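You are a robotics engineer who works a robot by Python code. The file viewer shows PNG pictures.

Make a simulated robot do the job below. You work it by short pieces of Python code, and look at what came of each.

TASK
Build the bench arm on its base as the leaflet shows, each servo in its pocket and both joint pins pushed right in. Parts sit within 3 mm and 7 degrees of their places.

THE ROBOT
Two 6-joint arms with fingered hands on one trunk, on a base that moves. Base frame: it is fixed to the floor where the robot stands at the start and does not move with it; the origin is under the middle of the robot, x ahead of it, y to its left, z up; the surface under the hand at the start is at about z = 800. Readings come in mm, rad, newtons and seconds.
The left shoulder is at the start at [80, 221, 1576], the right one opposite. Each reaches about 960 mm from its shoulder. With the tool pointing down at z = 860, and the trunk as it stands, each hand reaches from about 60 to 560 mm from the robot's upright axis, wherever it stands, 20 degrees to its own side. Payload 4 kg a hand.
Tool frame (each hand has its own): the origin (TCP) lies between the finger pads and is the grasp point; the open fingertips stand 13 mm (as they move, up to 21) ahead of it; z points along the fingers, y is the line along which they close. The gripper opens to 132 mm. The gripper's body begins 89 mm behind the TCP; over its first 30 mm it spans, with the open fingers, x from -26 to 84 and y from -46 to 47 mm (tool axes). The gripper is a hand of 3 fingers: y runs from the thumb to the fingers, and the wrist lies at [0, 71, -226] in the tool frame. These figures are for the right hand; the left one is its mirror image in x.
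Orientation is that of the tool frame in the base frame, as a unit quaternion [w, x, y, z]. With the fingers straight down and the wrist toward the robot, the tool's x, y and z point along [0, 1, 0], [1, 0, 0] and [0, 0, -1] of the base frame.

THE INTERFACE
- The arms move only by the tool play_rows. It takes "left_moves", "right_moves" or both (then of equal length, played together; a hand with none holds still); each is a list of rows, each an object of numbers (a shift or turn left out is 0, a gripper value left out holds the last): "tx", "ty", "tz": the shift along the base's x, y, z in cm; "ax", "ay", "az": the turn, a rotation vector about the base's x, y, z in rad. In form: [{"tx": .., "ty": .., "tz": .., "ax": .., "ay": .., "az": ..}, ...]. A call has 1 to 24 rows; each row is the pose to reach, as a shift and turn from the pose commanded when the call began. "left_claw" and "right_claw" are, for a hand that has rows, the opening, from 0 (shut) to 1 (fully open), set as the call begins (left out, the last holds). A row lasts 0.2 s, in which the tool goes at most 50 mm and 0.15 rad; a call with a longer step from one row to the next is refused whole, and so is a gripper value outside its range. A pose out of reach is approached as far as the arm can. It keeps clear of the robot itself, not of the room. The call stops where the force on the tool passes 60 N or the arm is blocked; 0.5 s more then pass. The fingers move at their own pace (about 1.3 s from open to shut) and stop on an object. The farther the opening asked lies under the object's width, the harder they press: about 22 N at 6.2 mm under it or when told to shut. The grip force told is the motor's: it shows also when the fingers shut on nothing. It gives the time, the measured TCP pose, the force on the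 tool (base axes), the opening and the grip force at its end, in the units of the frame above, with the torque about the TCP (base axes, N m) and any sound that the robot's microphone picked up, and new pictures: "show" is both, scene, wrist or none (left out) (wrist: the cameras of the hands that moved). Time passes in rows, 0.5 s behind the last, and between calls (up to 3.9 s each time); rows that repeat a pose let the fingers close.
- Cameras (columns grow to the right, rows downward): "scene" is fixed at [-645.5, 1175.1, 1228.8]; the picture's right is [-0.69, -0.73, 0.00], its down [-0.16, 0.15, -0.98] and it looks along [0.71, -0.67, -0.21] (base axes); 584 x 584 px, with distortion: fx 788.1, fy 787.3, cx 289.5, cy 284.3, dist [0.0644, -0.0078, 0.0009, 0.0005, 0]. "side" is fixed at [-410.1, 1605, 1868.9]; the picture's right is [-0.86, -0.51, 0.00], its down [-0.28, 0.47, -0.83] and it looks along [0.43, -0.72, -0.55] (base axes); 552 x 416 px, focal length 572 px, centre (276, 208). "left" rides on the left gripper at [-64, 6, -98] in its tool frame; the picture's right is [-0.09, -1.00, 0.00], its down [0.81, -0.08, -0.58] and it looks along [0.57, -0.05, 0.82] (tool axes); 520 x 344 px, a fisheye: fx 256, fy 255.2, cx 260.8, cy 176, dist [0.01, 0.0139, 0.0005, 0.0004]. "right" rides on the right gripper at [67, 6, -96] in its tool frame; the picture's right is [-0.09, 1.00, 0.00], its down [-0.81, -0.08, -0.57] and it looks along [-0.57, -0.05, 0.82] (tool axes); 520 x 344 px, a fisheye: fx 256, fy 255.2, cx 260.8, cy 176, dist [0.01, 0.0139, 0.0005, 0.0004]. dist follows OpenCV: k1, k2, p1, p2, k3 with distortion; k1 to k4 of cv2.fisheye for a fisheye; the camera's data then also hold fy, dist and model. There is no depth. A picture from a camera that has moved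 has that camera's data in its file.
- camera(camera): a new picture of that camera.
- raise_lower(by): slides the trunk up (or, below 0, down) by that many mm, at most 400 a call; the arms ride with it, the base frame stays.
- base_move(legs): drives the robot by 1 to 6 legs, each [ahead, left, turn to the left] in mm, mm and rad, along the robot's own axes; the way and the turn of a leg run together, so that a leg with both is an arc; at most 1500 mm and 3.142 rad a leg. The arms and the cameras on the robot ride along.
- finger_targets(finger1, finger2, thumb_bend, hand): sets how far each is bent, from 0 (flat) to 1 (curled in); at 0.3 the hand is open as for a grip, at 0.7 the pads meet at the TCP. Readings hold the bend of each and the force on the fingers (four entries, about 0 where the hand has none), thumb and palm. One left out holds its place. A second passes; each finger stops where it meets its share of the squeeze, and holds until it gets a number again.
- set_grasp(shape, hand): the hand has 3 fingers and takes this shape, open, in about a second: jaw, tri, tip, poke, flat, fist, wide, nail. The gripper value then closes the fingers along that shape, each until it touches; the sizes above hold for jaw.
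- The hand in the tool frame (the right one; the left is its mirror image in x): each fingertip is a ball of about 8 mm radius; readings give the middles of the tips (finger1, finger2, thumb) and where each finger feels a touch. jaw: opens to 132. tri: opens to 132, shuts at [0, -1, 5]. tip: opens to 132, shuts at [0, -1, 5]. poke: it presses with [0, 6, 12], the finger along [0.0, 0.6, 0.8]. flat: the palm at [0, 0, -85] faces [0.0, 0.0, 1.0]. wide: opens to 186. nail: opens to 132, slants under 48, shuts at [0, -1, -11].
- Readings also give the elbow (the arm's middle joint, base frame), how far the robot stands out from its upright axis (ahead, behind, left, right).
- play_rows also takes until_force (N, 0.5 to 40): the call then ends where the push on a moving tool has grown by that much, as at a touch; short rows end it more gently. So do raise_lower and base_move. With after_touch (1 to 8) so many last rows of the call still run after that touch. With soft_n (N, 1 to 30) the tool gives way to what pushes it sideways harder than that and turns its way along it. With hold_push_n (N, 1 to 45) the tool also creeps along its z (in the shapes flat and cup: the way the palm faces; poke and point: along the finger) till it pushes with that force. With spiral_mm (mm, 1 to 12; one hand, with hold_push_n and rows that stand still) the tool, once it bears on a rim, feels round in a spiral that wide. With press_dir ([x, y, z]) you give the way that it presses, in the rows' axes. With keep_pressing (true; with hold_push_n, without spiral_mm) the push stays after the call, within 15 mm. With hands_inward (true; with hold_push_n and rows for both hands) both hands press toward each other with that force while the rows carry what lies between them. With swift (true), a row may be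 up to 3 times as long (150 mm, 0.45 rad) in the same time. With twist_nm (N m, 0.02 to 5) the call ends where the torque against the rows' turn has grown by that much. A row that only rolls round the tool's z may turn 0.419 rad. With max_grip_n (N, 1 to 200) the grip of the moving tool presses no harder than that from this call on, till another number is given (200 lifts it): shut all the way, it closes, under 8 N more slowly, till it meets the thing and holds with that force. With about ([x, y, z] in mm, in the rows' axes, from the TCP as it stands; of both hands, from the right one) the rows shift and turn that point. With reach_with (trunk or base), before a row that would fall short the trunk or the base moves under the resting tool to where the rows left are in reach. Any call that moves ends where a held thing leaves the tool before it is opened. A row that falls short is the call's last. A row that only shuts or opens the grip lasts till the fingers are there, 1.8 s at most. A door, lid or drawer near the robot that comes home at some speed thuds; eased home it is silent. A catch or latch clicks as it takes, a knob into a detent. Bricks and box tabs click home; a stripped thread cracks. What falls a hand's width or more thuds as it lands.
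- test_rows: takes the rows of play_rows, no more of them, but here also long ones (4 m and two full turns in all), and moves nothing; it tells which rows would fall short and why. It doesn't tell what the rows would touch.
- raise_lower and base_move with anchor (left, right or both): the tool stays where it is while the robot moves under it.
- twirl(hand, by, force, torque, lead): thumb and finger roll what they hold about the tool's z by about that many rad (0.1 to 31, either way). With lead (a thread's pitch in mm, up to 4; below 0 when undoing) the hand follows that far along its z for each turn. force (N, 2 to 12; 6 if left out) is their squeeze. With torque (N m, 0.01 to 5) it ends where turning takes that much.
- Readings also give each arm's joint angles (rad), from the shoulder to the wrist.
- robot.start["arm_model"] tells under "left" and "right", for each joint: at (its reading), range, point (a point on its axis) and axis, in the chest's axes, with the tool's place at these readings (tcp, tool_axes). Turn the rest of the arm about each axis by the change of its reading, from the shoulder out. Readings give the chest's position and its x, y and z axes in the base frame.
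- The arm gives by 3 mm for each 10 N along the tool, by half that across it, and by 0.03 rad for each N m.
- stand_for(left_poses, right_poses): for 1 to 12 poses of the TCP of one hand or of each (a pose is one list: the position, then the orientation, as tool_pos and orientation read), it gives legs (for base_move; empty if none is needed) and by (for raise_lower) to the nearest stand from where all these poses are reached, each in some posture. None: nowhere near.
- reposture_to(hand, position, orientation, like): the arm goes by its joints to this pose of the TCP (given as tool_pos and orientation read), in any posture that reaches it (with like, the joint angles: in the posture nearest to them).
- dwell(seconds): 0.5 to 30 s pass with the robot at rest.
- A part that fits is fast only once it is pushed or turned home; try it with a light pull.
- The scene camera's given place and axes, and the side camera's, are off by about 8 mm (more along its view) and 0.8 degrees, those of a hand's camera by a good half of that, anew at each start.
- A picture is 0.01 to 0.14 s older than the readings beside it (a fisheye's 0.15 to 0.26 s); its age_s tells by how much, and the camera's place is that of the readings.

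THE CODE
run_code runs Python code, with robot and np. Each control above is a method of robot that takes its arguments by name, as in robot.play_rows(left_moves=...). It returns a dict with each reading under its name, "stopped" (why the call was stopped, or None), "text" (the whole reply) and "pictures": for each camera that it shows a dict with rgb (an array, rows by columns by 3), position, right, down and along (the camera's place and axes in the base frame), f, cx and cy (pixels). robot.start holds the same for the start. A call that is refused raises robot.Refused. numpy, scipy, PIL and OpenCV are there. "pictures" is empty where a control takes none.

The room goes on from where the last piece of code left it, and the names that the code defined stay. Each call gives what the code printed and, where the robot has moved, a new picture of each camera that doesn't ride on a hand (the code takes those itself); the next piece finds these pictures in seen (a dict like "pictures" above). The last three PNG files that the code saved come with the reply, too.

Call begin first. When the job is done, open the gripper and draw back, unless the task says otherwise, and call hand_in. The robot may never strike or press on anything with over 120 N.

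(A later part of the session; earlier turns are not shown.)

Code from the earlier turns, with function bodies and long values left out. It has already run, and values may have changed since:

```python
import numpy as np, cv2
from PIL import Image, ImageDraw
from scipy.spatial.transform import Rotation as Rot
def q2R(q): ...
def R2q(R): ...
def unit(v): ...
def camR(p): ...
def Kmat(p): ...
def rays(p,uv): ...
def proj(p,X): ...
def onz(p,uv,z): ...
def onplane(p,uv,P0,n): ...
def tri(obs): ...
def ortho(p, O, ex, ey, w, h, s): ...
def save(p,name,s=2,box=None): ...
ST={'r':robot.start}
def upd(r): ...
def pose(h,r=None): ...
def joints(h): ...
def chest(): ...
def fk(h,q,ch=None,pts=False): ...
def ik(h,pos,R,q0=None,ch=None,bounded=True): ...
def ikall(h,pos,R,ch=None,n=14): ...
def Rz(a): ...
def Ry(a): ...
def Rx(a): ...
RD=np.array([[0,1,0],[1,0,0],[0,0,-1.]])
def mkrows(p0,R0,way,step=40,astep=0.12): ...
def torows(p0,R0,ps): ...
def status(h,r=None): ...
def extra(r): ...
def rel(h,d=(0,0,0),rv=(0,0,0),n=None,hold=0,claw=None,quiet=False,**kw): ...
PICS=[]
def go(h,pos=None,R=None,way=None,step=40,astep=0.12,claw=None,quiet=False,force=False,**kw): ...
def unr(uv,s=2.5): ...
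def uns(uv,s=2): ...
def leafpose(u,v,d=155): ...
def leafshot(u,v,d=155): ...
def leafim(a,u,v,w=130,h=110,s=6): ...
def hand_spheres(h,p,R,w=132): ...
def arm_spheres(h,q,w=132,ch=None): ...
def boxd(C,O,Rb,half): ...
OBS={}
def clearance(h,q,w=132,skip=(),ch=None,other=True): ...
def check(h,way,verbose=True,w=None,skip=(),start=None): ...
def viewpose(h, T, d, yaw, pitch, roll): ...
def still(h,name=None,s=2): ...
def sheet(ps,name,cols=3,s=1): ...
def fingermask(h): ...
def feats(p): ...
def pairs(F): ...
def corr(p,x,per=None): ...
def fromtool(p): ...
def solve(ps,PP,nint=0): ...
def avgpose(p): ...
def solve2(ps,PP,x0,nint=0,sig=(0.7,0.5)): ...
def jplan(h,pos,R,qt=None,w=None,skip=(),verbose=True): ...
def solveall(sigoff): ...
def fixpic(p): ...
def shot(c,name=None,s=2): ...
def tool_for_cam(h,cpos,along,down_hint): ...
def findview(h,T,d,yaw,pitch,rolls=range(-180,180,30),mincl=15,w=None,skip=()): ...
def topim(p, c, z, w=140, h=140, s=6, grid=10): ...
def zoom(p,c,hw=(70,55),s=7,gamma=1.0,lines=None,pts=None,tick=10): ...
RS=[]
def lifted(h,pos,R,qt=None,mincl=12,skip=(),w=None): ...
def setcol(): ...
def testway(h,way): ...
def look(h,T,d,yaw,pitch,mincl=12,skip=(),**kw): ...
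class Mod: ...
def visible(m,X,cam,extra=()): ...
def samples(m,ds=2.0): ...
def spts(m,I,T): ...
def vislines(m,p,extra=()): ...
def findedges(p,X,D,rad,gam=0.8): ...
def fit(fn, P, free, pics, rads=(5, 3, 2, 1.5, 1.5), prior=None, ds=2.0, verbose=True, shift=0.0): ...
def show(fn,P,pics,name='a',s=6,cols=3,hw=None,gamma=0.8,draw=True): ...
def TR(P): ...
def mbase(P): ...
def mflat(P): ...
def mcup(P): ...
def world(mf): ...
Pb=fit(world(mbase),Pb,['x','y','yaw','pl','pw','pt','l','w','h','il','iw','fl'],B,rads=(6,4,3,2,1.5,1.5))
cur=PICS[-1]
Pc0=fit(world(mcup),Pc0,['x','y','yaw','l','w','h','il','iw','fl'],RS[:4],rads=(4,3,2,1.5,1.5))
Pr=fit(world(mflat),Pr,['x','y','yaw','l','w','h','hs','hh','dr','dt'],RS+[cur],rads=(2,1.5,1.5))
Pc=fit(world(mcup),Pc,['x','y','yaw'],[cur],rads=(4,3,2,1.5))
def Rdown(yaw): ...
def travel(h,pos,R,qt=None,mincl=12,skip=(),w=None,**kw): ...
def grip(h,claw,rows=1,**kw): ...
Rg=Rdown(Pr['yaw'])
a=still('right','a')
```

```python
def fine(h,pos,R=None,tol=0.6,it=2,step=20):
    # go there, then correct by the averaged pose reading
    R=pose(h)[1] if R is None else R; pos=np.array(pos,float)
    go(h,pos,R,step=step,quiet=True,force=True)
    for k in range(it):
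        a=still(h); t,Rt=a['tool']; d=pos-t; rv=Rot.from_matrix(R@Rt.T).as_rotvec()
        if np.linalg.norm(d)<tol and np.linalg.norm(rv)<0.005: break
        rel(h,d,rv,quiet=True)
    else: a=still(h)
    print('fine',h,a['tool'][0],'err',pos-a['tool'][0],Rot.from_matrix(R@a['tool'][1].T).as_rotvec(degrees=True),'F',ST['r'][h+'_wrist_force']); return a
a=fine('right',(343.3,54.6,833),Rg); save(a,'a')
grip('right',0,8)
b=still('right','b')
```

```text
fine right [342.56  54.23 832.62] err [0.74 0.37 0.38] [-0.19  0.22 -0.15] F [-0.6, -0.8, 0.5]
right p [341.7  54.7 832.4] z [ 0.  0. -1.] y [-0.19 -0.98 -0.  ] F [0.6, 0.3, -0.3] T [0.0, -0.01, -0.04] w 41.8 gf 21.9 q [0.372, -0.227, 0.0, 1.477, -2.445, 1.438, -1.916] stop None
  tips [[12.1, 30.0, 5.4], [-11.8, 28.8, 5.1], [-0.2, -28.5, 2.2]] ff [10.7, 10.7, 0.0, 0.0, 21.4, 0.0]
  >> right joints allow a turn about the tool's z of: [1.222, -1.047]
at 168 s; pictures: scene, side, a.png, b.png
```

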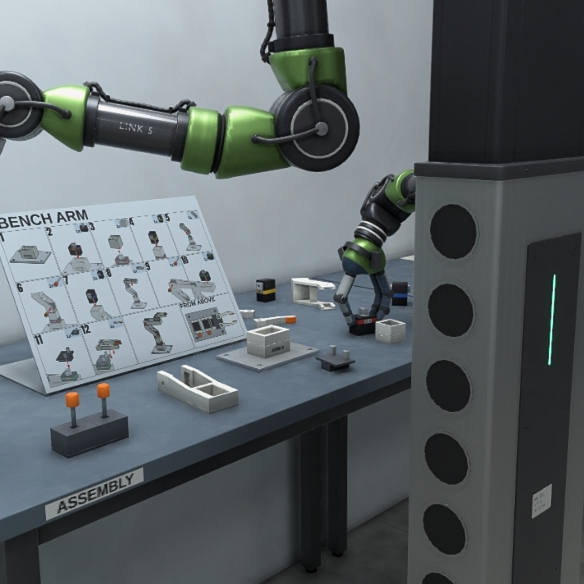

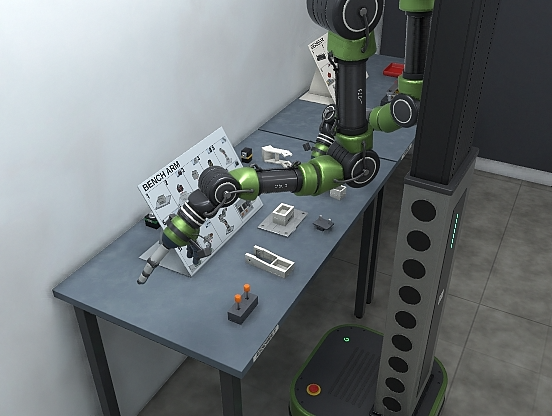

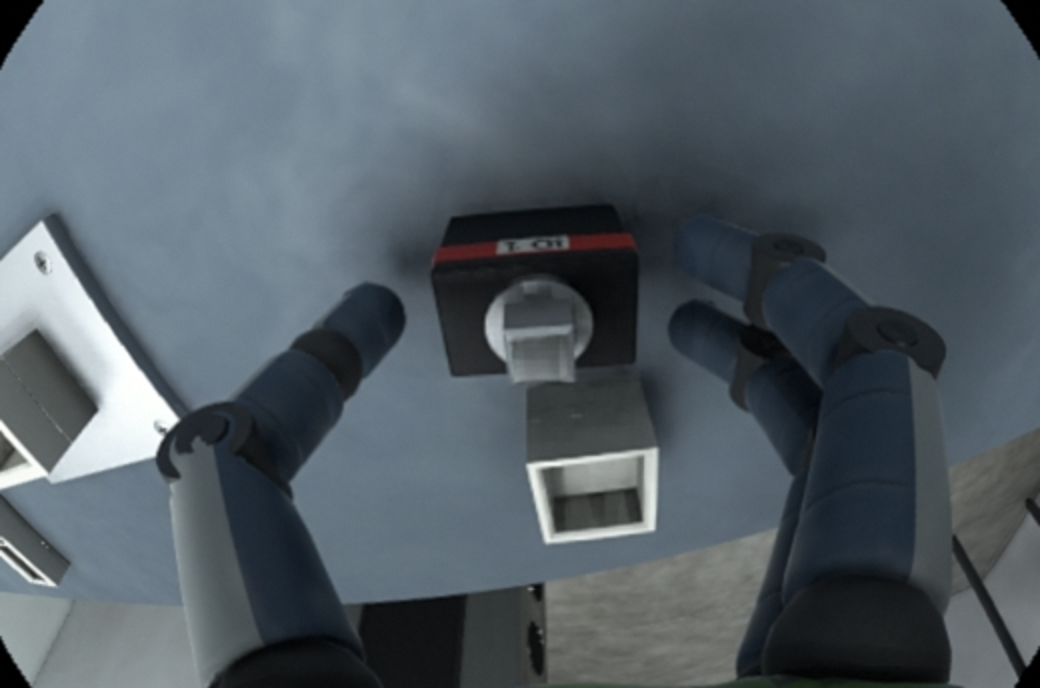

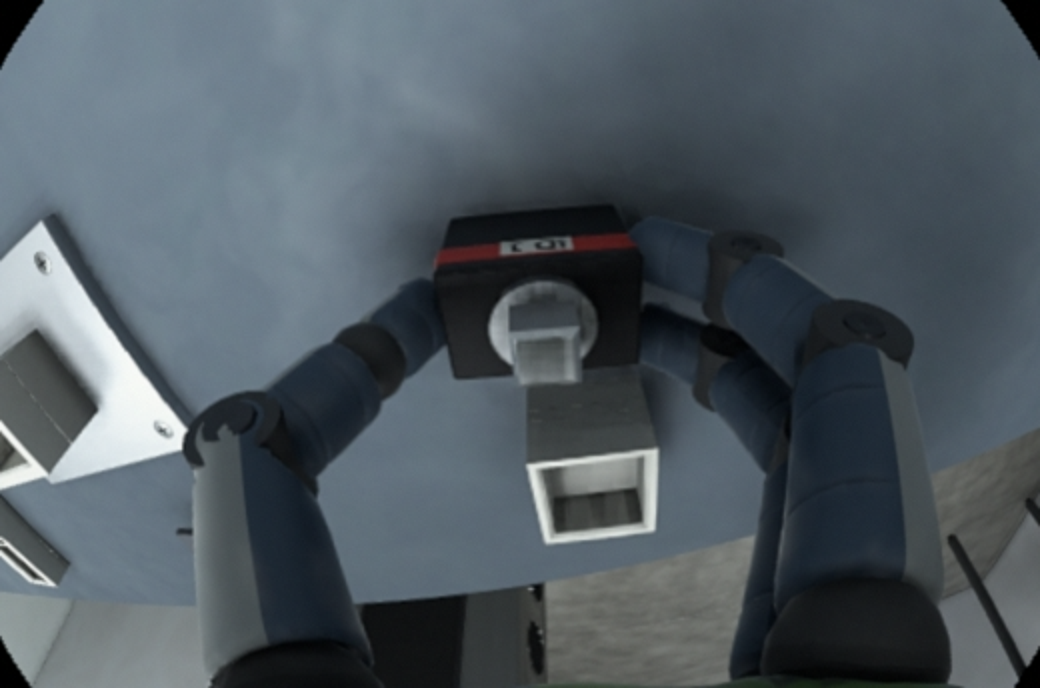

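```python
def held(m,h,rel0):
    # rel0=(t,R): part in the tool frame; P holds small changes in the part's own axes
    def fn(P,p):
        t,R=relpose(rel0,P); tp,tR=p['tool'] if p['cam']==h else p['other']
        return m.moved(tp+tR@t,tR@R)
    return fn
def relpose(rel0,P):
    t,R=rel0; return t+R@np.array([P['dx'],P['dy'],P['dz']]), R@Rot.from_rotvec([P['ax'],P['ay'],P['az']],degrees=True).as_matrix()
Z6=dict(dx=0,dy=0,dz=0,ax=0,ay=0,az=0); K6=list(Z6)
def relof(tool,part): return tool[1].T@(part[0]-tool[0]), tool[1].T@part[1]
def toolfor(part,relp):
    R=part[1]@relp[1].T; return part[0]-R@relp[0],R
def partat(tool,relp): return tool[0]+tool[1]@relp[0], tool[1]@relp[1]
Mred=mflat(Pr); rel0=relof(b['tool'],TR(Pr))
D=fit(held(Mred,'right',rel0),Z6,K6,[b],rads=(3,2,1.5,1.5),prior=dict(dz=1,ax=2,ay=2))
rel('right',(0,0,75),n=4)
c=still('right')
D=fit(held(Mred,'right',rel0),D,K6,[c],rads=(3,2,1.5,1.5),prior=dict(dz=1,ax=2,ay=2))
relR=relpose(rel0,D)
BASE=(np.array([Pb['x'],Pb['y'],800.]),Rz(Pb['yaw']))
def A2W(v): return BASE[0]+BASE[1]@np.array(v,float)
tp=toolfor((A2W((0,0,47+25)),BASE[1]),relR); print(tp)
check('right',[tp],skip=('red','slab'))
go('right',*tp)
d=still('right','b')
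D=fit(held(Mred,'right',rel0),D,K6,[c,d],rads=(3,2,1.5,1.5),prior=dict(dz=1,ax=2,ay=2))
show(held(Mred,'right',rel0),D,[b,c,d],'a')
```

```text
dx=1.49(0.3) dy=-1.57(0.2) dz=-0.16(0.6) ax=-3.24(0.3) ay=-2.21(0.4) az=1.56(0.5) | n 95 med 0.27
right p [342.7  54.  908.6] z [ 0.  0. -1.] y [-0.19 -0.98 -0.  ] F [-0.2, -0.4, -0.9] T [-0.01, 0.04, -0.03] w 41.7 gf 21.6 q [0.372, -0.29, 0.0, 1.759, -2.452, 1.607, -1.777] stop None
  >> right joints allow a turn about the tool's z of: [1.222, -0.698]
dx=1.87(0.3) dy=-1.59(0.2) dz=-0.20(0.6) ax=-3.36(0.3) ay=-2.78(0.4) az=1.79(0.5) | n 99 med 0.29
(array([359.5 , 284.46, 904.63]), array([[ 1.  ,  0.02,  0.06],
       [ 0.01, -1.  ,  0.05],
       [ 0.06, -0.05, -1.  ]]))
check right err 0.0 margin 0.42 q [-0.43 -0.2   0.    1.66 -2.42  1.17 -1.37] {'base': 41, 'col': 52}
right p [357.4 286.4 903.7] z [ 0.06  0.05 -1.  ] y [ 0.01 -1.   -0.05] F [0.0, -0.1, -0.7] T [0.0, 0.03, 0.01] w 41.8 gf 22.1 q [-0.433, -0.218, 0.0, 1.676, -2.419, 1.154, -1.368] stop None
  >> right joints allow a turn about the tool's z of: [0.698, -1.571]
dx=1.90(0.2) dy=-1.56(0.2) dz=-0.26(0.5) ax=-3.37(0.2) ay=-2.70(0.3) az=1.75(0.4) | n 186 med 0.32
at 173 s; pictures: scene, side, b.png, a.png
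```

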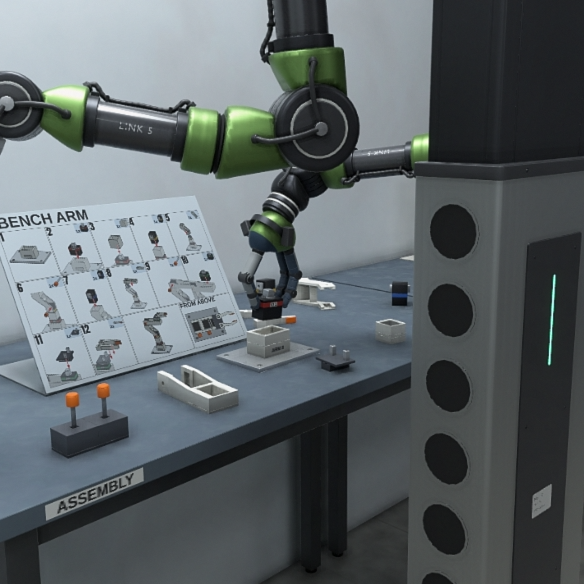

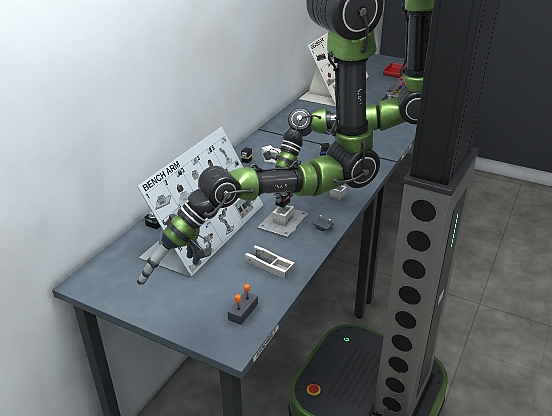

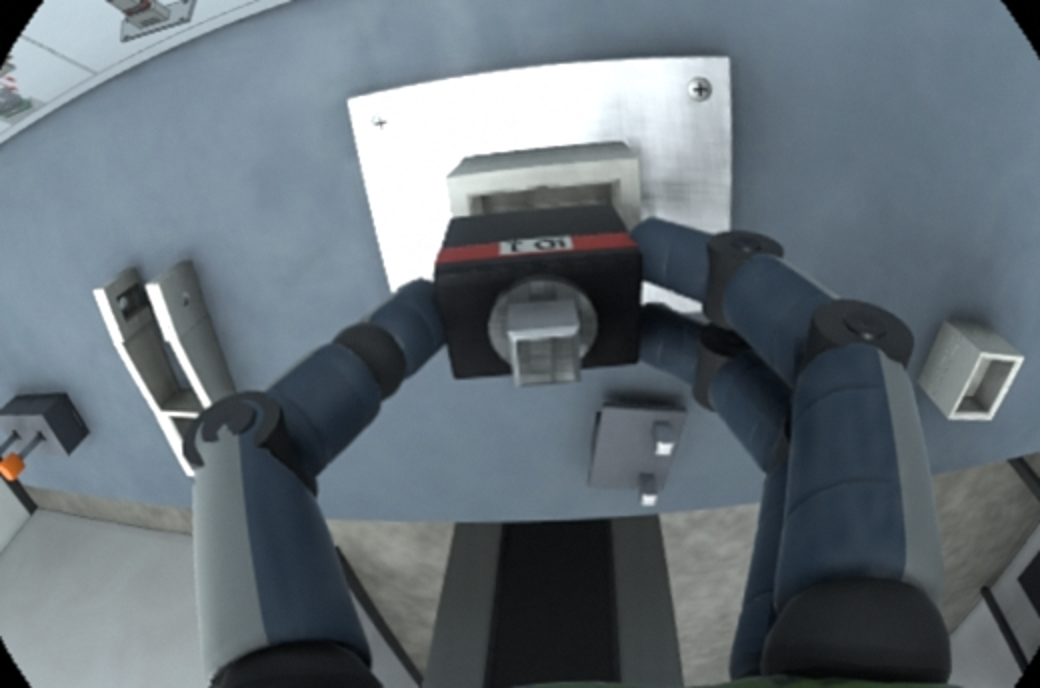

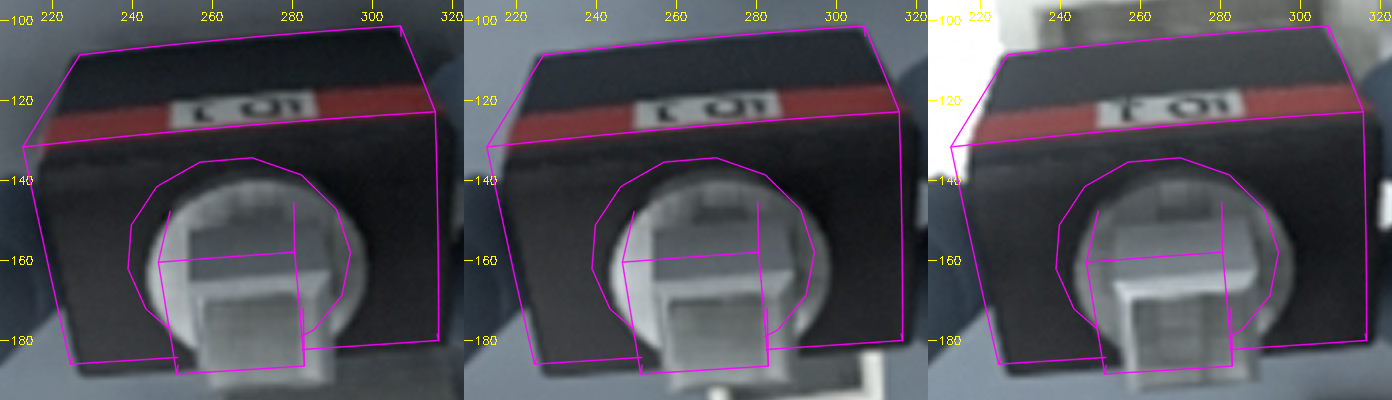

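```python
def mflat(P):
    m=Mod(); l,w,h=P['l']/2,P['w']/2,P['h']; m.box(-l,l,-w,w,0,h); s=P['hs']/2
    m.rect(-l,l,-w,w,P['b0']); m.rect(-l,l,-w,w,P['b1'])
    m.box(-s,s,-s,s,h+P['dt'],P['hh'],bottom=False); m.circle((0,0,h+P['dt']),P['dr'],n=20); return m
Pr.update(b0=24,b1=32,hs=14.5)
Pr=fit(world(mflat),Pr,['x','y','yaw','l','w','h','hs','hh','dr','dt','b0','b1'],RS+[cur],rads=(2,1.5,1.5),shift=0.6)
Pa=fit(world(mflat),Pr,['x','y','z','yaw'],[a],rads=(6,4,3,2,1.5))
Mred=mflat(Pr); rel0=relof(b['tool'],TR(Pr))
D=fit(held(Mred,'right',rel0),Z6,['dx','dy','az'],[b,c,d],rads=(7,5,3,2))
D=fit(held(Mred,'right',rel0),D,K6,[c,d],rads=(3,2,1.5,1.5),prior=dict(dz=1,ax=2,ay=2))
show(held(Mred,'right',rel0),D,[b,c,d],'a'); show(world(mflat),Pa,[a],'b',cols=2)
```

```text
x=343.31(0.2) y=55.22(0.2) yaw=-101.00(0.2) l=45.20(0.1) w=29.37(0.1) h=35.23(0.2) hs=13.38(0.2) hh=50.09(0.3) dr=12.34(0.1) dt=3.25(0.3) b0=21.35(0.3) b1=30.74(0.3) | n 1295 med 0.24
x=342.12(0.2) y=54.12(0.1) z=800.35(0.3) yaw=-100.79(0.3) | n 165 med 0.32
dx=1.85(0.1) dy=-1.30(0.0) az=0.74(0.2) | n 507 med 0.48
dx=1.29(0.1) dy=-1.15(0.1) dz=0.85(0.2) ax=-0.57(0.2) ay=1.26(0.3) az=0.18(0.3) | n 338 med 0.3
at 173 s; pictures: a.png, b.png
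```

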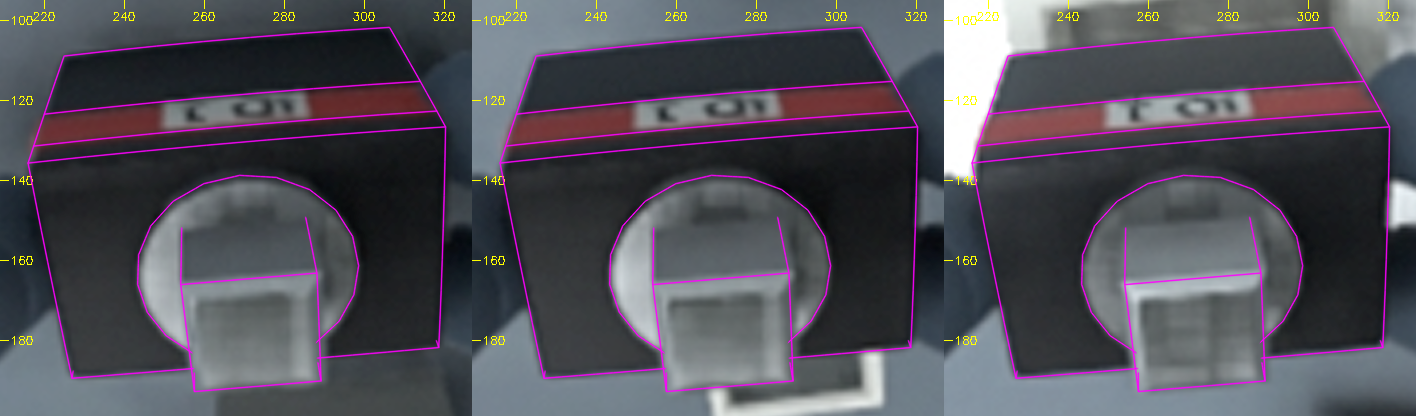

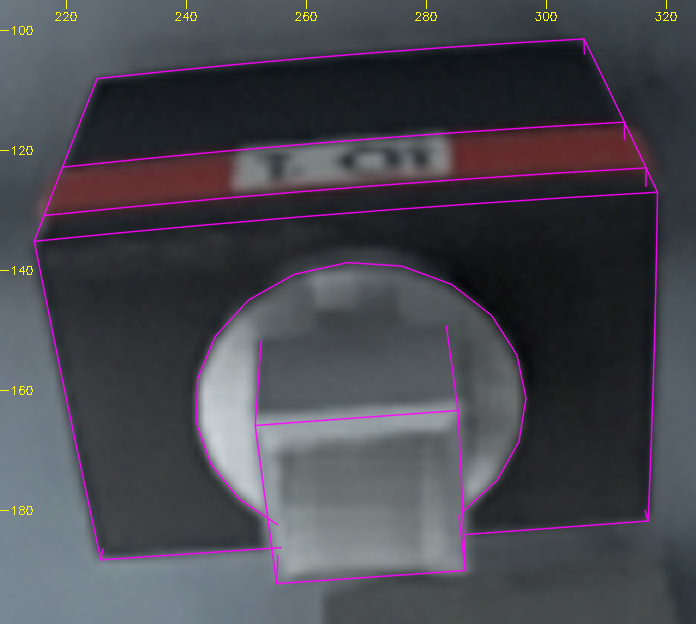

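```python
D=fit(held(Mred,'right',rel0),D,K6,[c,d],rads=(1.5,1.5),prior=dict(dz=0.3,ax=0.5,ay=0.5))
relR=relpose(rel0,D)
def finger_occ(h,p):
    # rough boxes for the fingers, base frame
    tp,tR=p['tool']; tips=np.array(p['tips']); out=[]
    for t in tips:
        s=np.sign(t[1]) or 1; kn=np.array([t[0],s*(0.25*abs(t[1])+48),-40]); rt=np.array([t[0],s*30,-100])
        for u,v,r in ((t,kn,10.5),(kn,rt,15)):
            z=unit(v-u); x=np.array([1.,0,0]); x=unit(x-z*(x@z)); Rb=np.array([x,np.cross(z,x),z]).T
            out.append((tp+tR@((u+v)/2),tR@Rb,np.array([r,r,np.linalg.norm(v-u)/2+(6 if r<12 else 8)])))
    m=Mod(); m.B=out; return m
_shot=shot
def shot(c,name=None,s=2):
    p=_shot(c,name,s)
    if c in ('left','right'):
        p['tips']=ST['r'][c+'_fingertips']; o='left' if c=='right' else 'right'; p['other']=pose(o); p['otips']=ST['r'][o+'_fingertips']
    return p
def target_fn(m,occ=None):
    def fn(P,p):
        mm=m.moved(*TR(P))+finger_occ(p['cam'],p)
        return mm+occ(p).occ() if occ else mm
    return fn
Mbase=mbase(Pb)
tp=toolfor((A2W((0,0,47+5)),BASE[1]),relR)
e=fine('right',*tp)
D2=fit(held(Mred,'right',relR),Z6,K6,[e],rads=(3,2,1.5),prior=dict(dz=0.3,ax=0.5,ay=0.5))
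occ=lambda p:held(Mred,'right',relR)(D2,p)
Pe=fit(target_fn(Mbase,occ),Pb,['x','y','z','yaw'],[e],rads=(4,3,2,1.5),prior=dict(z=0.5))
pp=partat(e['tool'],relpose(relR,D2)); Be=TR(Pe); print('part in target',Be[1].T@(pp[0]-Be[0]),Rot.from_matrix(Be[1].T@pp[1]).as_rotvec(degrees=True))
show(lambda P,p:target_fn(Mbase)(Pe,p)+occ(p),None,[e],'a',cols=1)
```

```text
dx=1.28(0.1) dy=-1.14(0.1) dz=0.90(0.2) ax=-0.59(0.2) ay=1.30(0.2) az=0.17(0.3) | n 339 med 0.31
fine right [361.73 287.12 883.62] err [-1.12 -1.13 -0.1 ] [ 0.11 -0.08 -0.15] F [-0.6, -0.2, -0.2]
dx=-0.35(0.2) dy=0.07(0.2) dz=-0.03(0.2) ax=-0.12(0.3) ay=0.18(0.3) az=-0.33(0.4) | n 162 med 0.39
x=360.03(0.1) y=284.84(0.1) z=800.52(0.2) yaw=-87.46(0.1) | n 242 med 0.09
part in target [-1.6   1.57 51.56] [-0.2   0.07 -0.18]
at 177 s; pictures: scene, side, a.png
```

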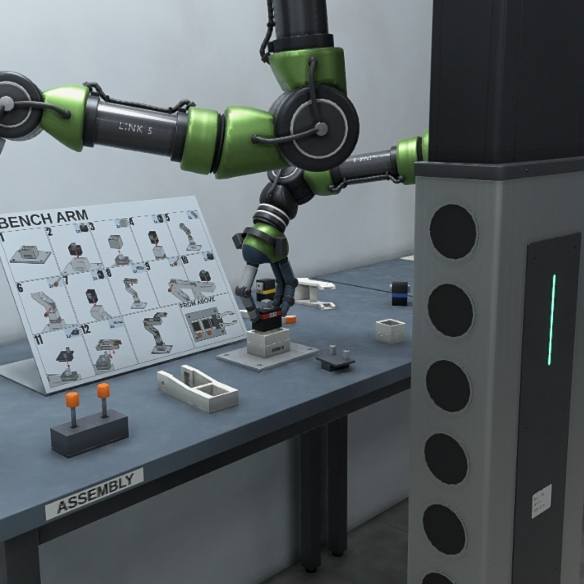

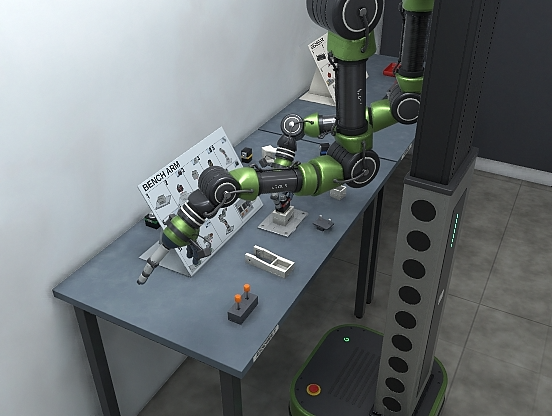

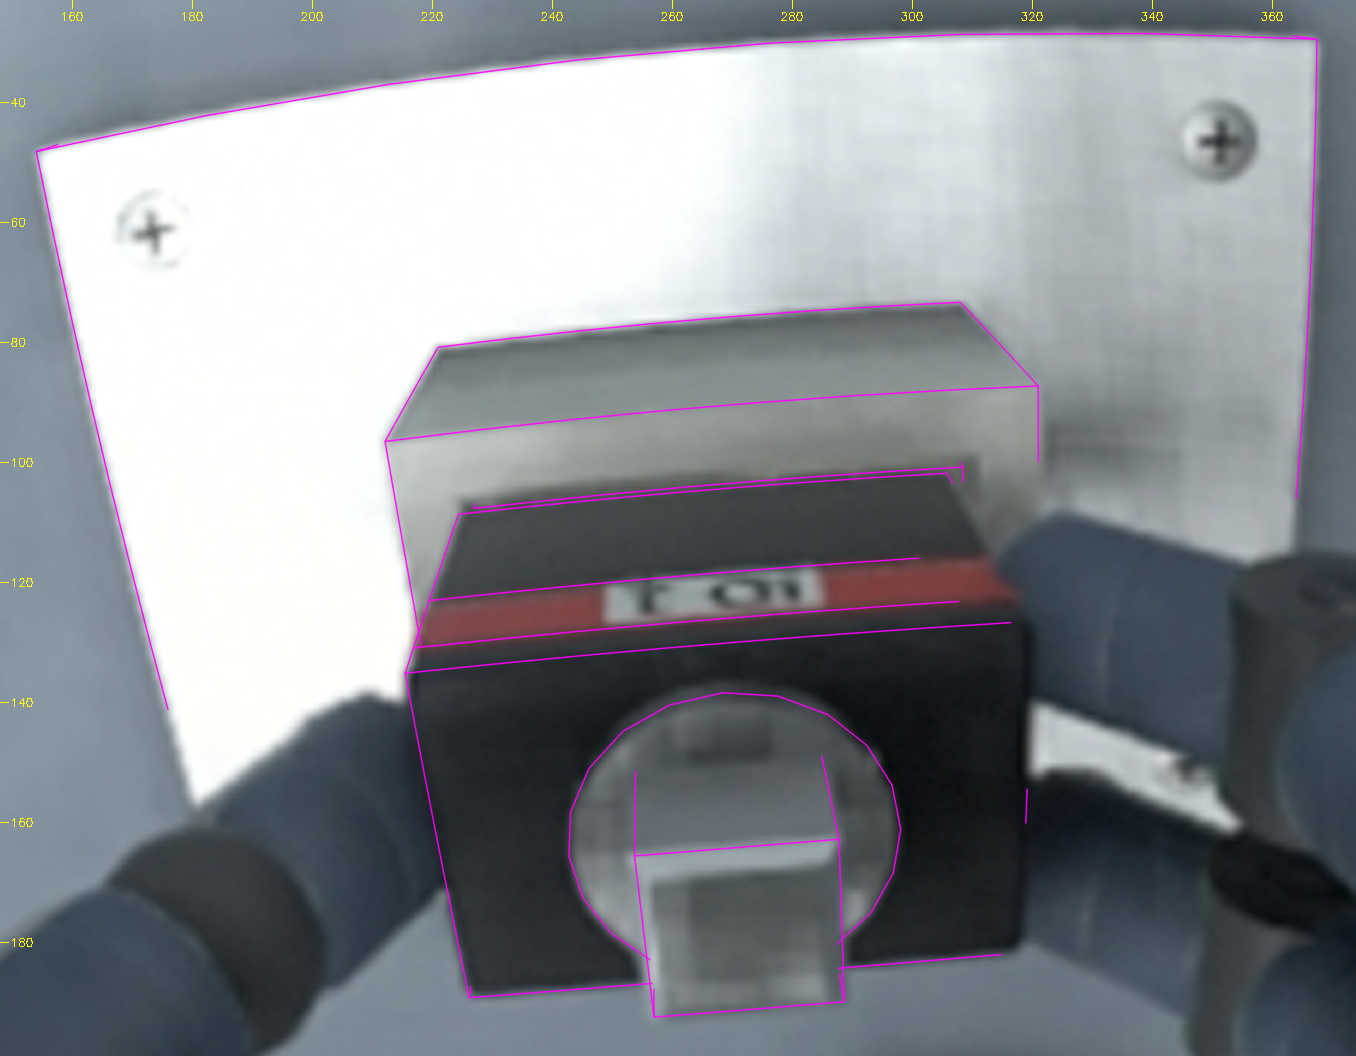

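```python
def measure(h,Mp,relp,Mt,Pt,name=None,rads=(3,2,1.5),zprior=0.5,extra=None):
    e=still(h)
    fn=lambda P,p: held(Mp,h,relp)(P,p)+finger_occ(h,p)
    D=fit(fn,Z6,K6,[e],rads=rads,prior=dict(dz=0.3,ax=0.5,ay=0.5),verbose=False)
    occ=lambda p:held(Mp,h,relp)(D,p)
    Pe=fit(target_fn(Mt,occ),Pt,['x','y','z','yaw'],[e],rads=(4,)+tuple(rads),prior=dict(z=zprior),verbose=False)
    pp=partat(e['tool'],relpose(relp,D)); Be=TR(Pe); d=Be[1].T@(pp[0]-Be[0]); rv=Rot.from_matrix(Be[1].T@pp[1]).as_rotvec(degrees=True)
    print('inhand',np.array([D[k] for k in K6]),'target',np.array([Pe[k]-Pt[k] for k in ('x','y','z','yaw')]),'| part in target',d,rv,'tool',e['tool'][0])
    if name: show(lambda P,p:target_fn(Mt)(Pe,p)+occ(p),None,[e],name,cols=2)
    return d,rv,Be
d_=np.array([-1.6,1.57,0])
for k in range(3):
    rel('right',-BASE[1]@np.array([d_[0],d_[1],0]),quiet=True)
    d_,rv_,_=measure('right',Mred,relR,Mbase,Pb)
    if np.hypot(d_[0],d_[1])<0.4: break
```

```text
inhand [-0.3   0.11  0.01 -0.13 -0.02 -0.27] target [-0.17 -0.39 -0.05  0.18] | part in target [ 0.12  0.39 51.76] [-0.21 -0.07 -0.14] tool [360.78 285.23 883.22]
inhand [-0.3   0.12  0.01 -0.13 -0.02 -0.31] target [-0.18 -0.4  -0.06  0.19] | part in target [ 0.1   0.41 51.78] [-0.21 -0.07 -0.19] tool [360.78 285.23 883.22]
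inhand [-0.31  0.08  0.   -0.17 -0.02 -0.22] target [-1.19  0.08  0.76  0.09] | part in target [ 0.3  -0.76 52.29] [-0.33 -0.08 -0.06] tool [358.69 285.46 884.57]
at 180 s; pictures: scene, side
```

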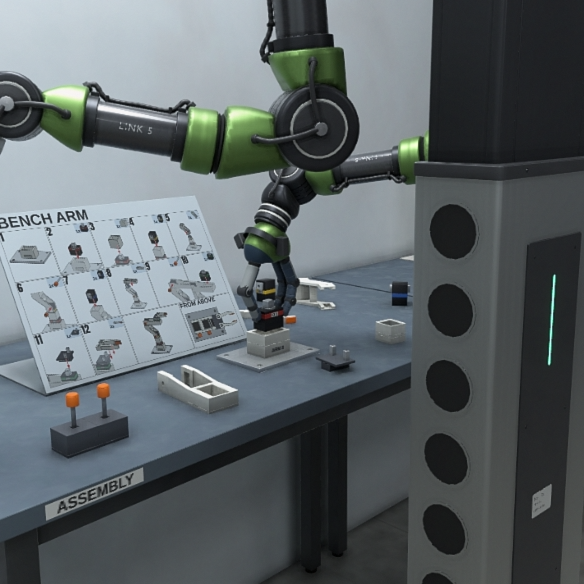

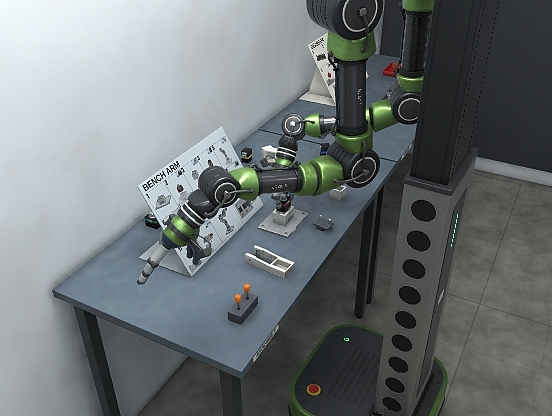

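```python
def Aw(v): return BASE[1]@np.array(v,float)
rel('right',Aw((-0.2,0.6,-2)),quiet=True)
r=rel('right',(0,0,-23),n=12,until_force=6)
d_,rv_,_=measure('right',Mred,relR,Mbase,Pb,'a')
print(ST['r']['right_mean force'])
```

```text
right p [360.1 285.2 862.6] z [ 0.01 -0.02 -1.  ] y [ 0.05 -1.    0.02] F [-1.5, 0.7, 0.0] T [-0.02, -0.02, -0.01] w 41.7 gf 22.0 q [-0.459, -0.141, 0.0, 1.497, -2.459, 1.138, -1.388] stop stopped in row 12 (right hand): the force on the tool changed by as much as was asked; the commanded pose now lies on the row's line, as far along as the tool got
  >> right joints allow a turn about the tool's z of: [0.698, -1.571]
  >> stopped in row 12 (right hand): the force on the tool changed by as much as was asked; the commanded pose now lies on the row's line, as far along as the tool got
inhand [-0.68 -0.06 -0.01 -0.38  0.05 -0.61] target [-0.1  -0.32  0.81  0.12] | part in target [-0.32  0.04 30.14] [-0.51 -0.03 -0.45] tool [360.7  285.37 862.48]
[-0.08, 0.64, -1.05]
at 184 s; pictures: scene, side, a.png
```

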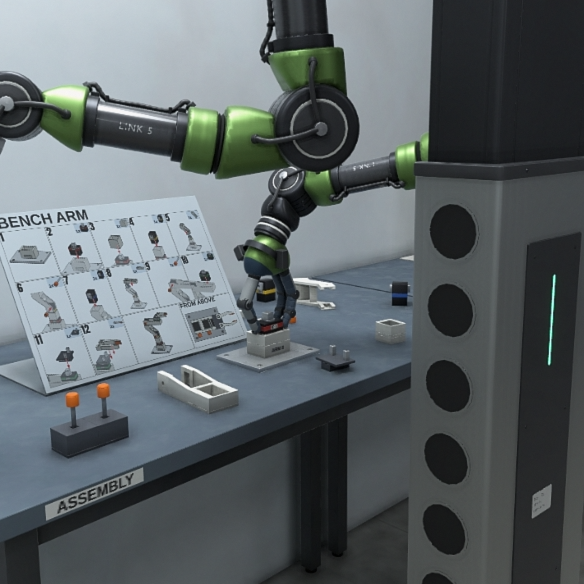

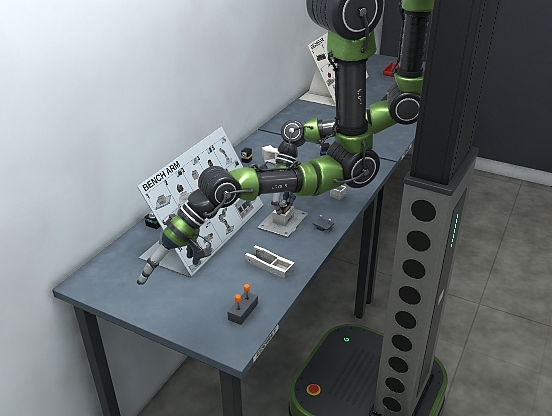

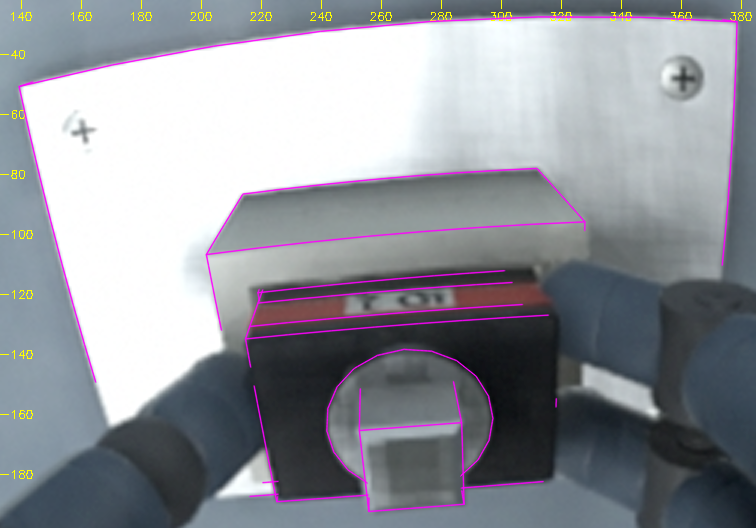

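```python
def press(h,N=10,rows=6,**kw):
    r=upd(robot.play_rows(**{h+'_moves':[{'tx':0.0}]*rows},hold_push_n=N,**kw)); status(h); print('  mean',r.get(h+'_mean force')); extra(r); return r
press('right',10)
d_,rv_,_=measure('right',Mred,relR,Mbase,Pb)
grip('right',0.5,4)
rel('right',(0,0,60),n=4)
f1=still('right','a')
Pr1=dict(Pr,x=Pb['x'],y=Pb['y'],z=829.7,yaw=Pb['yaw'])
Pr1=fit(lambda P,p:Mred.moved(*TR(P))+Mbase.moved(*BASE).occ()+finger_occ('right',p),Pr1,['x','y','z','yaw'],[f1],rads=(3,2,1.5))
```

```text
right p [360.1 285.1 862.2] z [ 0.01 -0.02 -1.  ] y [ 0.05 -1.    0.02] F [-2.3, -2.4, 9.8] T [-0.09, 0.03, -0.03] w 41.8 gf 21.7 q [-0.459, -0.138, 0.0, 1.492, -2.459, 1.136, -1.389] stop None
  mean [-1.83, -1.21, 8.76]
  >> right joints allow a turn about the tool's z of: [0.698, -1.571]
  >> heard: snap
inhand [-0.53 -0.52  0.02 -0.65 -0.   -0.28] target [-0.02 -0.28  0.85  0.14] | part in target [-0.07 -0.37 29.7 ] [-0.71 -0.1  -0.16] tool [360.79 285.31 862.06]
right p [360.5 284.8 861.8] z [ 0.01 -0.02 -1.  ] y [ 0.05 -1.    0.02] F [-0.3, 0.1, -0.4] T [0.0, 0.02, -0.01] w 64.9 gf 0.0 q [-0.457, -0.138, 0.0, 1.492, -2.459, 1.136, -1.391] stop None
  tips [[13.2, 39.9, 5.4], [-12.3, 40.2, 4.7], [0.9, -39.9, 4.0]] ff [0.0, 0.0, 0.0, 0.0, 0.0, 0.0]
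  >> right joints allow a turn about the tool's z of: [0.698, -1.571]
right p [360.3 285.  917. ] z [ 0.01 -0.02 -1.  ] y [ 0.04 -1.    0.02] F [-0.5, 0.6, 0.0] T [0.0, -0.02, 0.02] w 64.9 gf 0.0 q [-0.456, -0.178, 0.0, 1.698, -2.498, 1.269, -1.283] stop None
  >> right joints allow a turn about the tool's z of: [0.698, -1.222]
x=360.92(0.2) y=285.09(0.1) z=831.25(0.6) yaw=-87.46(0.5) | n 151 med 0.34
at 191 s; pictures: scene, side, a.png
```

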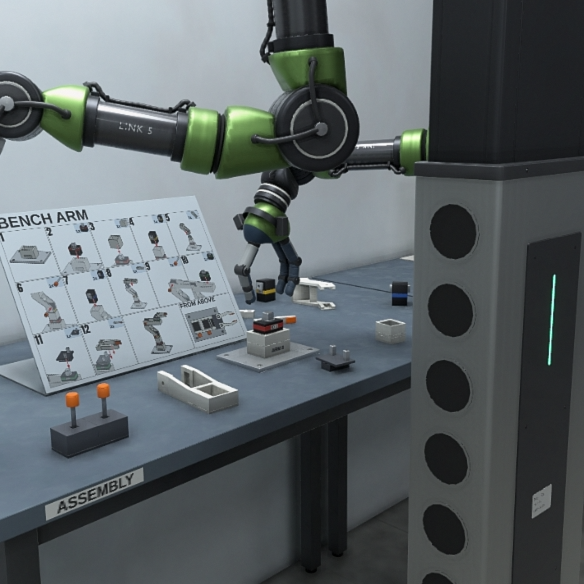

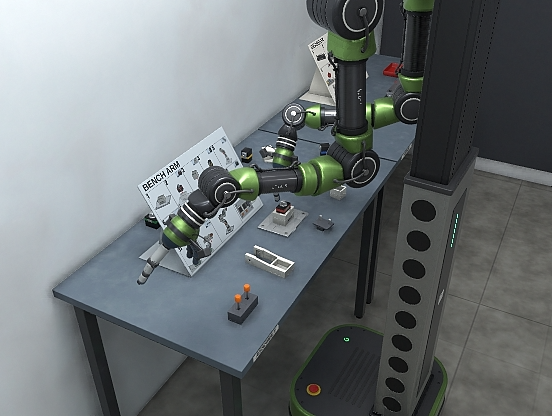

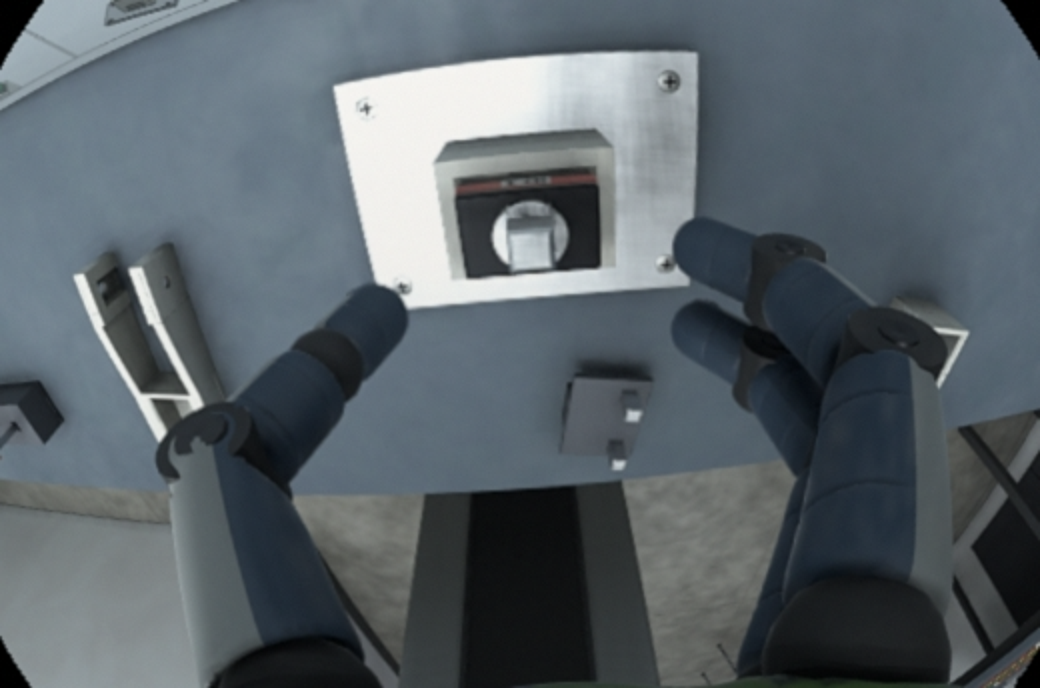

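```python
del OBS['red']; OBS['base']=(A2W((0,0,40)),BASE[1],(31,23,41))
Mcup=mcup(Pc0)
Rg=Rdown(Pc['yaw'])
travel('right',(Pc['x'],Pc['y'],890),Rg,skip=('col',))
a=still('right','a')
Pc=fit(target_fn(Mcup),Pc,['x','y','yaw'],[a],rads=(5,3,2,1.5))
show(target_fn(Mcup),Pc,[a],'b',cols=2)
```

```text
right p [272.4  53.4 889.9] z [ 0.  0. -1.] y [-0.11 -0.99 -0.  ] F [0.8, -0.3, 0.1] T [0.0, -0.01, -0.02] w 64.9 gf 0.0 q [0.49, -0.426, 0.0, 1.805, -2.492, 1.658, -1.986] stop None
  >> right joints allow a turn about the tool's z of: [0.0, -0.698]
x=273.81(0.1) y=53.55(0.1) yaw=-96.76(0.4) | n 180 med 0.27
at 195 s; pictures: scene, side, a.png, b.png
```

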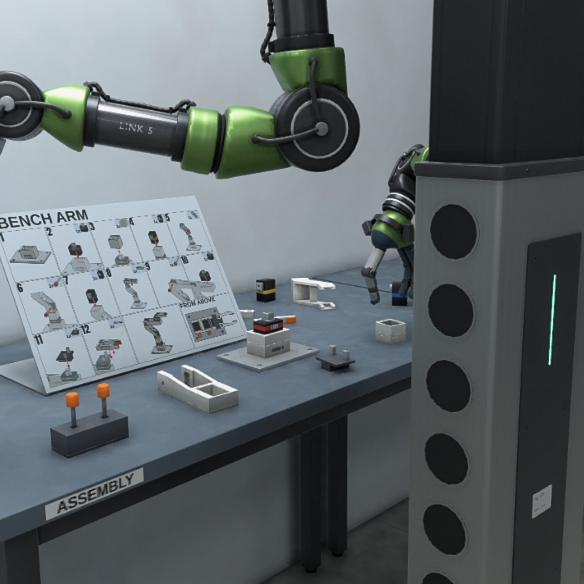

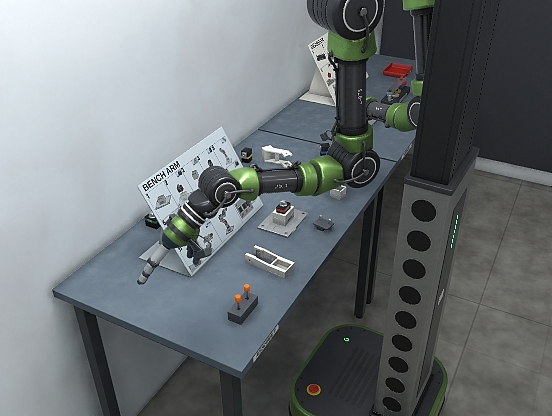

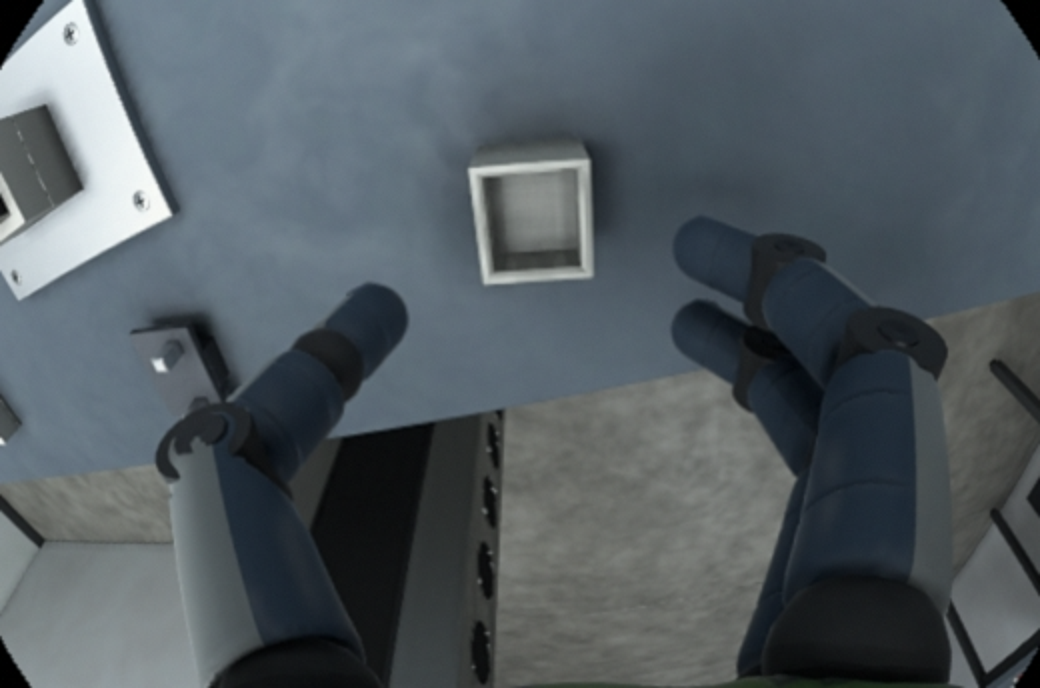

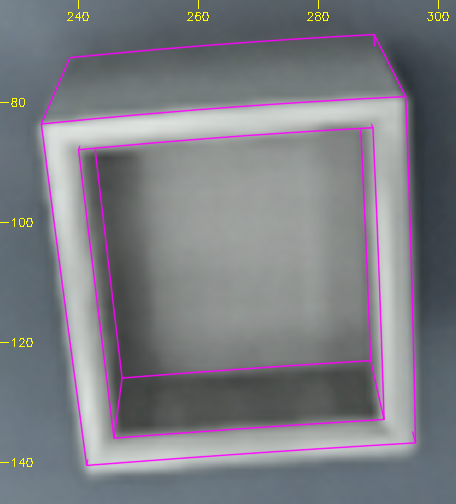

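```python
b0=fine('right',(Pc['x'],Pc['y'],828),Rdown(Pc['yaw']),it=1)
Pcc=fit(target_fn(Mcup),Pc,['x','y','yaw'],[b0],rads=(5,3,2,1.5))
Pcc=fit(lambda P,p:mcup(P).moved(*TR(P))+finger_occ('right',p),Pcc,['x','y','yaw','l','w','il','iw','fl'],[b0,a],rads=(2,1.5,1.5),shift=1.0)
Mcup=mcup(Pcc)
Pcc=fit(target_fn(Mcup),Pcc,['x','y','yaw'],[b0],rads=(3,2,1.5))
rel0=relof(b0['tool'],TR(Pcc))
grip('right',0,8)
rel('right',(0,0,90),n=5)
c=still('right','a')
def infit(h,M,rel0,pics,tilt=1.5,first=(6,4,3,2)):
    fn=lambda P,p: held(M,h,rel0)(P,p)+finger_occ(p['cam'],p)
    D=fit(fn,Z6,['dx','dy','az'],pics,rads=first,verbose=False)
    D=fit(fn,D,K6,pics,rads=(3,2,1.5,1.5),prior=dict(dz=0.5,ax=tilt,ay=tilt))
    return relpose(rel0,D)
relC=infit('right',Mcup,rel0,[c])
show(held(Mcup,'right',relC),Z6,[c],'b',cols=2)
```

```text
fine right [273.91  52.8  828.24] err [-0.1   0.75 -0.24] [-0.06 -0.09  0.06] F [-0.4, 0.3, 0.3]
x=273.87(0.1) y=53.20(0.1) yaw=-96.92(0.3) | n 199 med 0.39
x=274.06(0.4) y=53.35(0.4) yaw=-96.79(0.2) l=38.34(0.1) w=39.96(0.2) il=30.29(0.1) iw=34.53(0.2) fl=18.64(0.3) | n 373 med 0.14
x=274.20(0.1) y=53.16(0.1) yaw=-96.82(0.2) | n 198 med 0.12
right p [273.   53.4 828.2] z [-0.  0. -1.] y [-0.12 -0.99  0.  ] F [-0.4, 0.7, 0.5] T [-0.02, 0.03, 0.01] w 35.0 gf 22.1 q [0.489, -0.36, 0.0, 1.566, -2.494, 1.515, -2.079] stop None
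  tips [[12.5, 25.9, 4.9], [-12.9, 24.1, 5.6], [-0.5, -25.0, 2.4]] ff [10.4, 10.7, 0.0, 0.1, 21.1, 0.1]
  >> right joints allow a turn about the tool's z of: [0.524, -0.873]
right p [272.8  54.9 917.7] z [-0.  0. -1.] y [-0.12 -0.99  0.  ] F [-0.3, 0.0, 0.0] T [0.01, -0.01, 0.0] w 35.0 gf 21.8 q [0.485, -0.447, 0.0, 1.901, -2.487, 1.71, -1.927] stop None
  >> right joints allow a turn about the tool's z of: [0.0, -0.524]
dx=0.50(0.2) dy=0.00(0.2) dz=0.50(0.2) ax=0.08(0.2) ay=1.20(0.4) az=0.32(0.3) | n 173 med 0.14
at 203 s; pictures: scene, side, a.png, b.png
```

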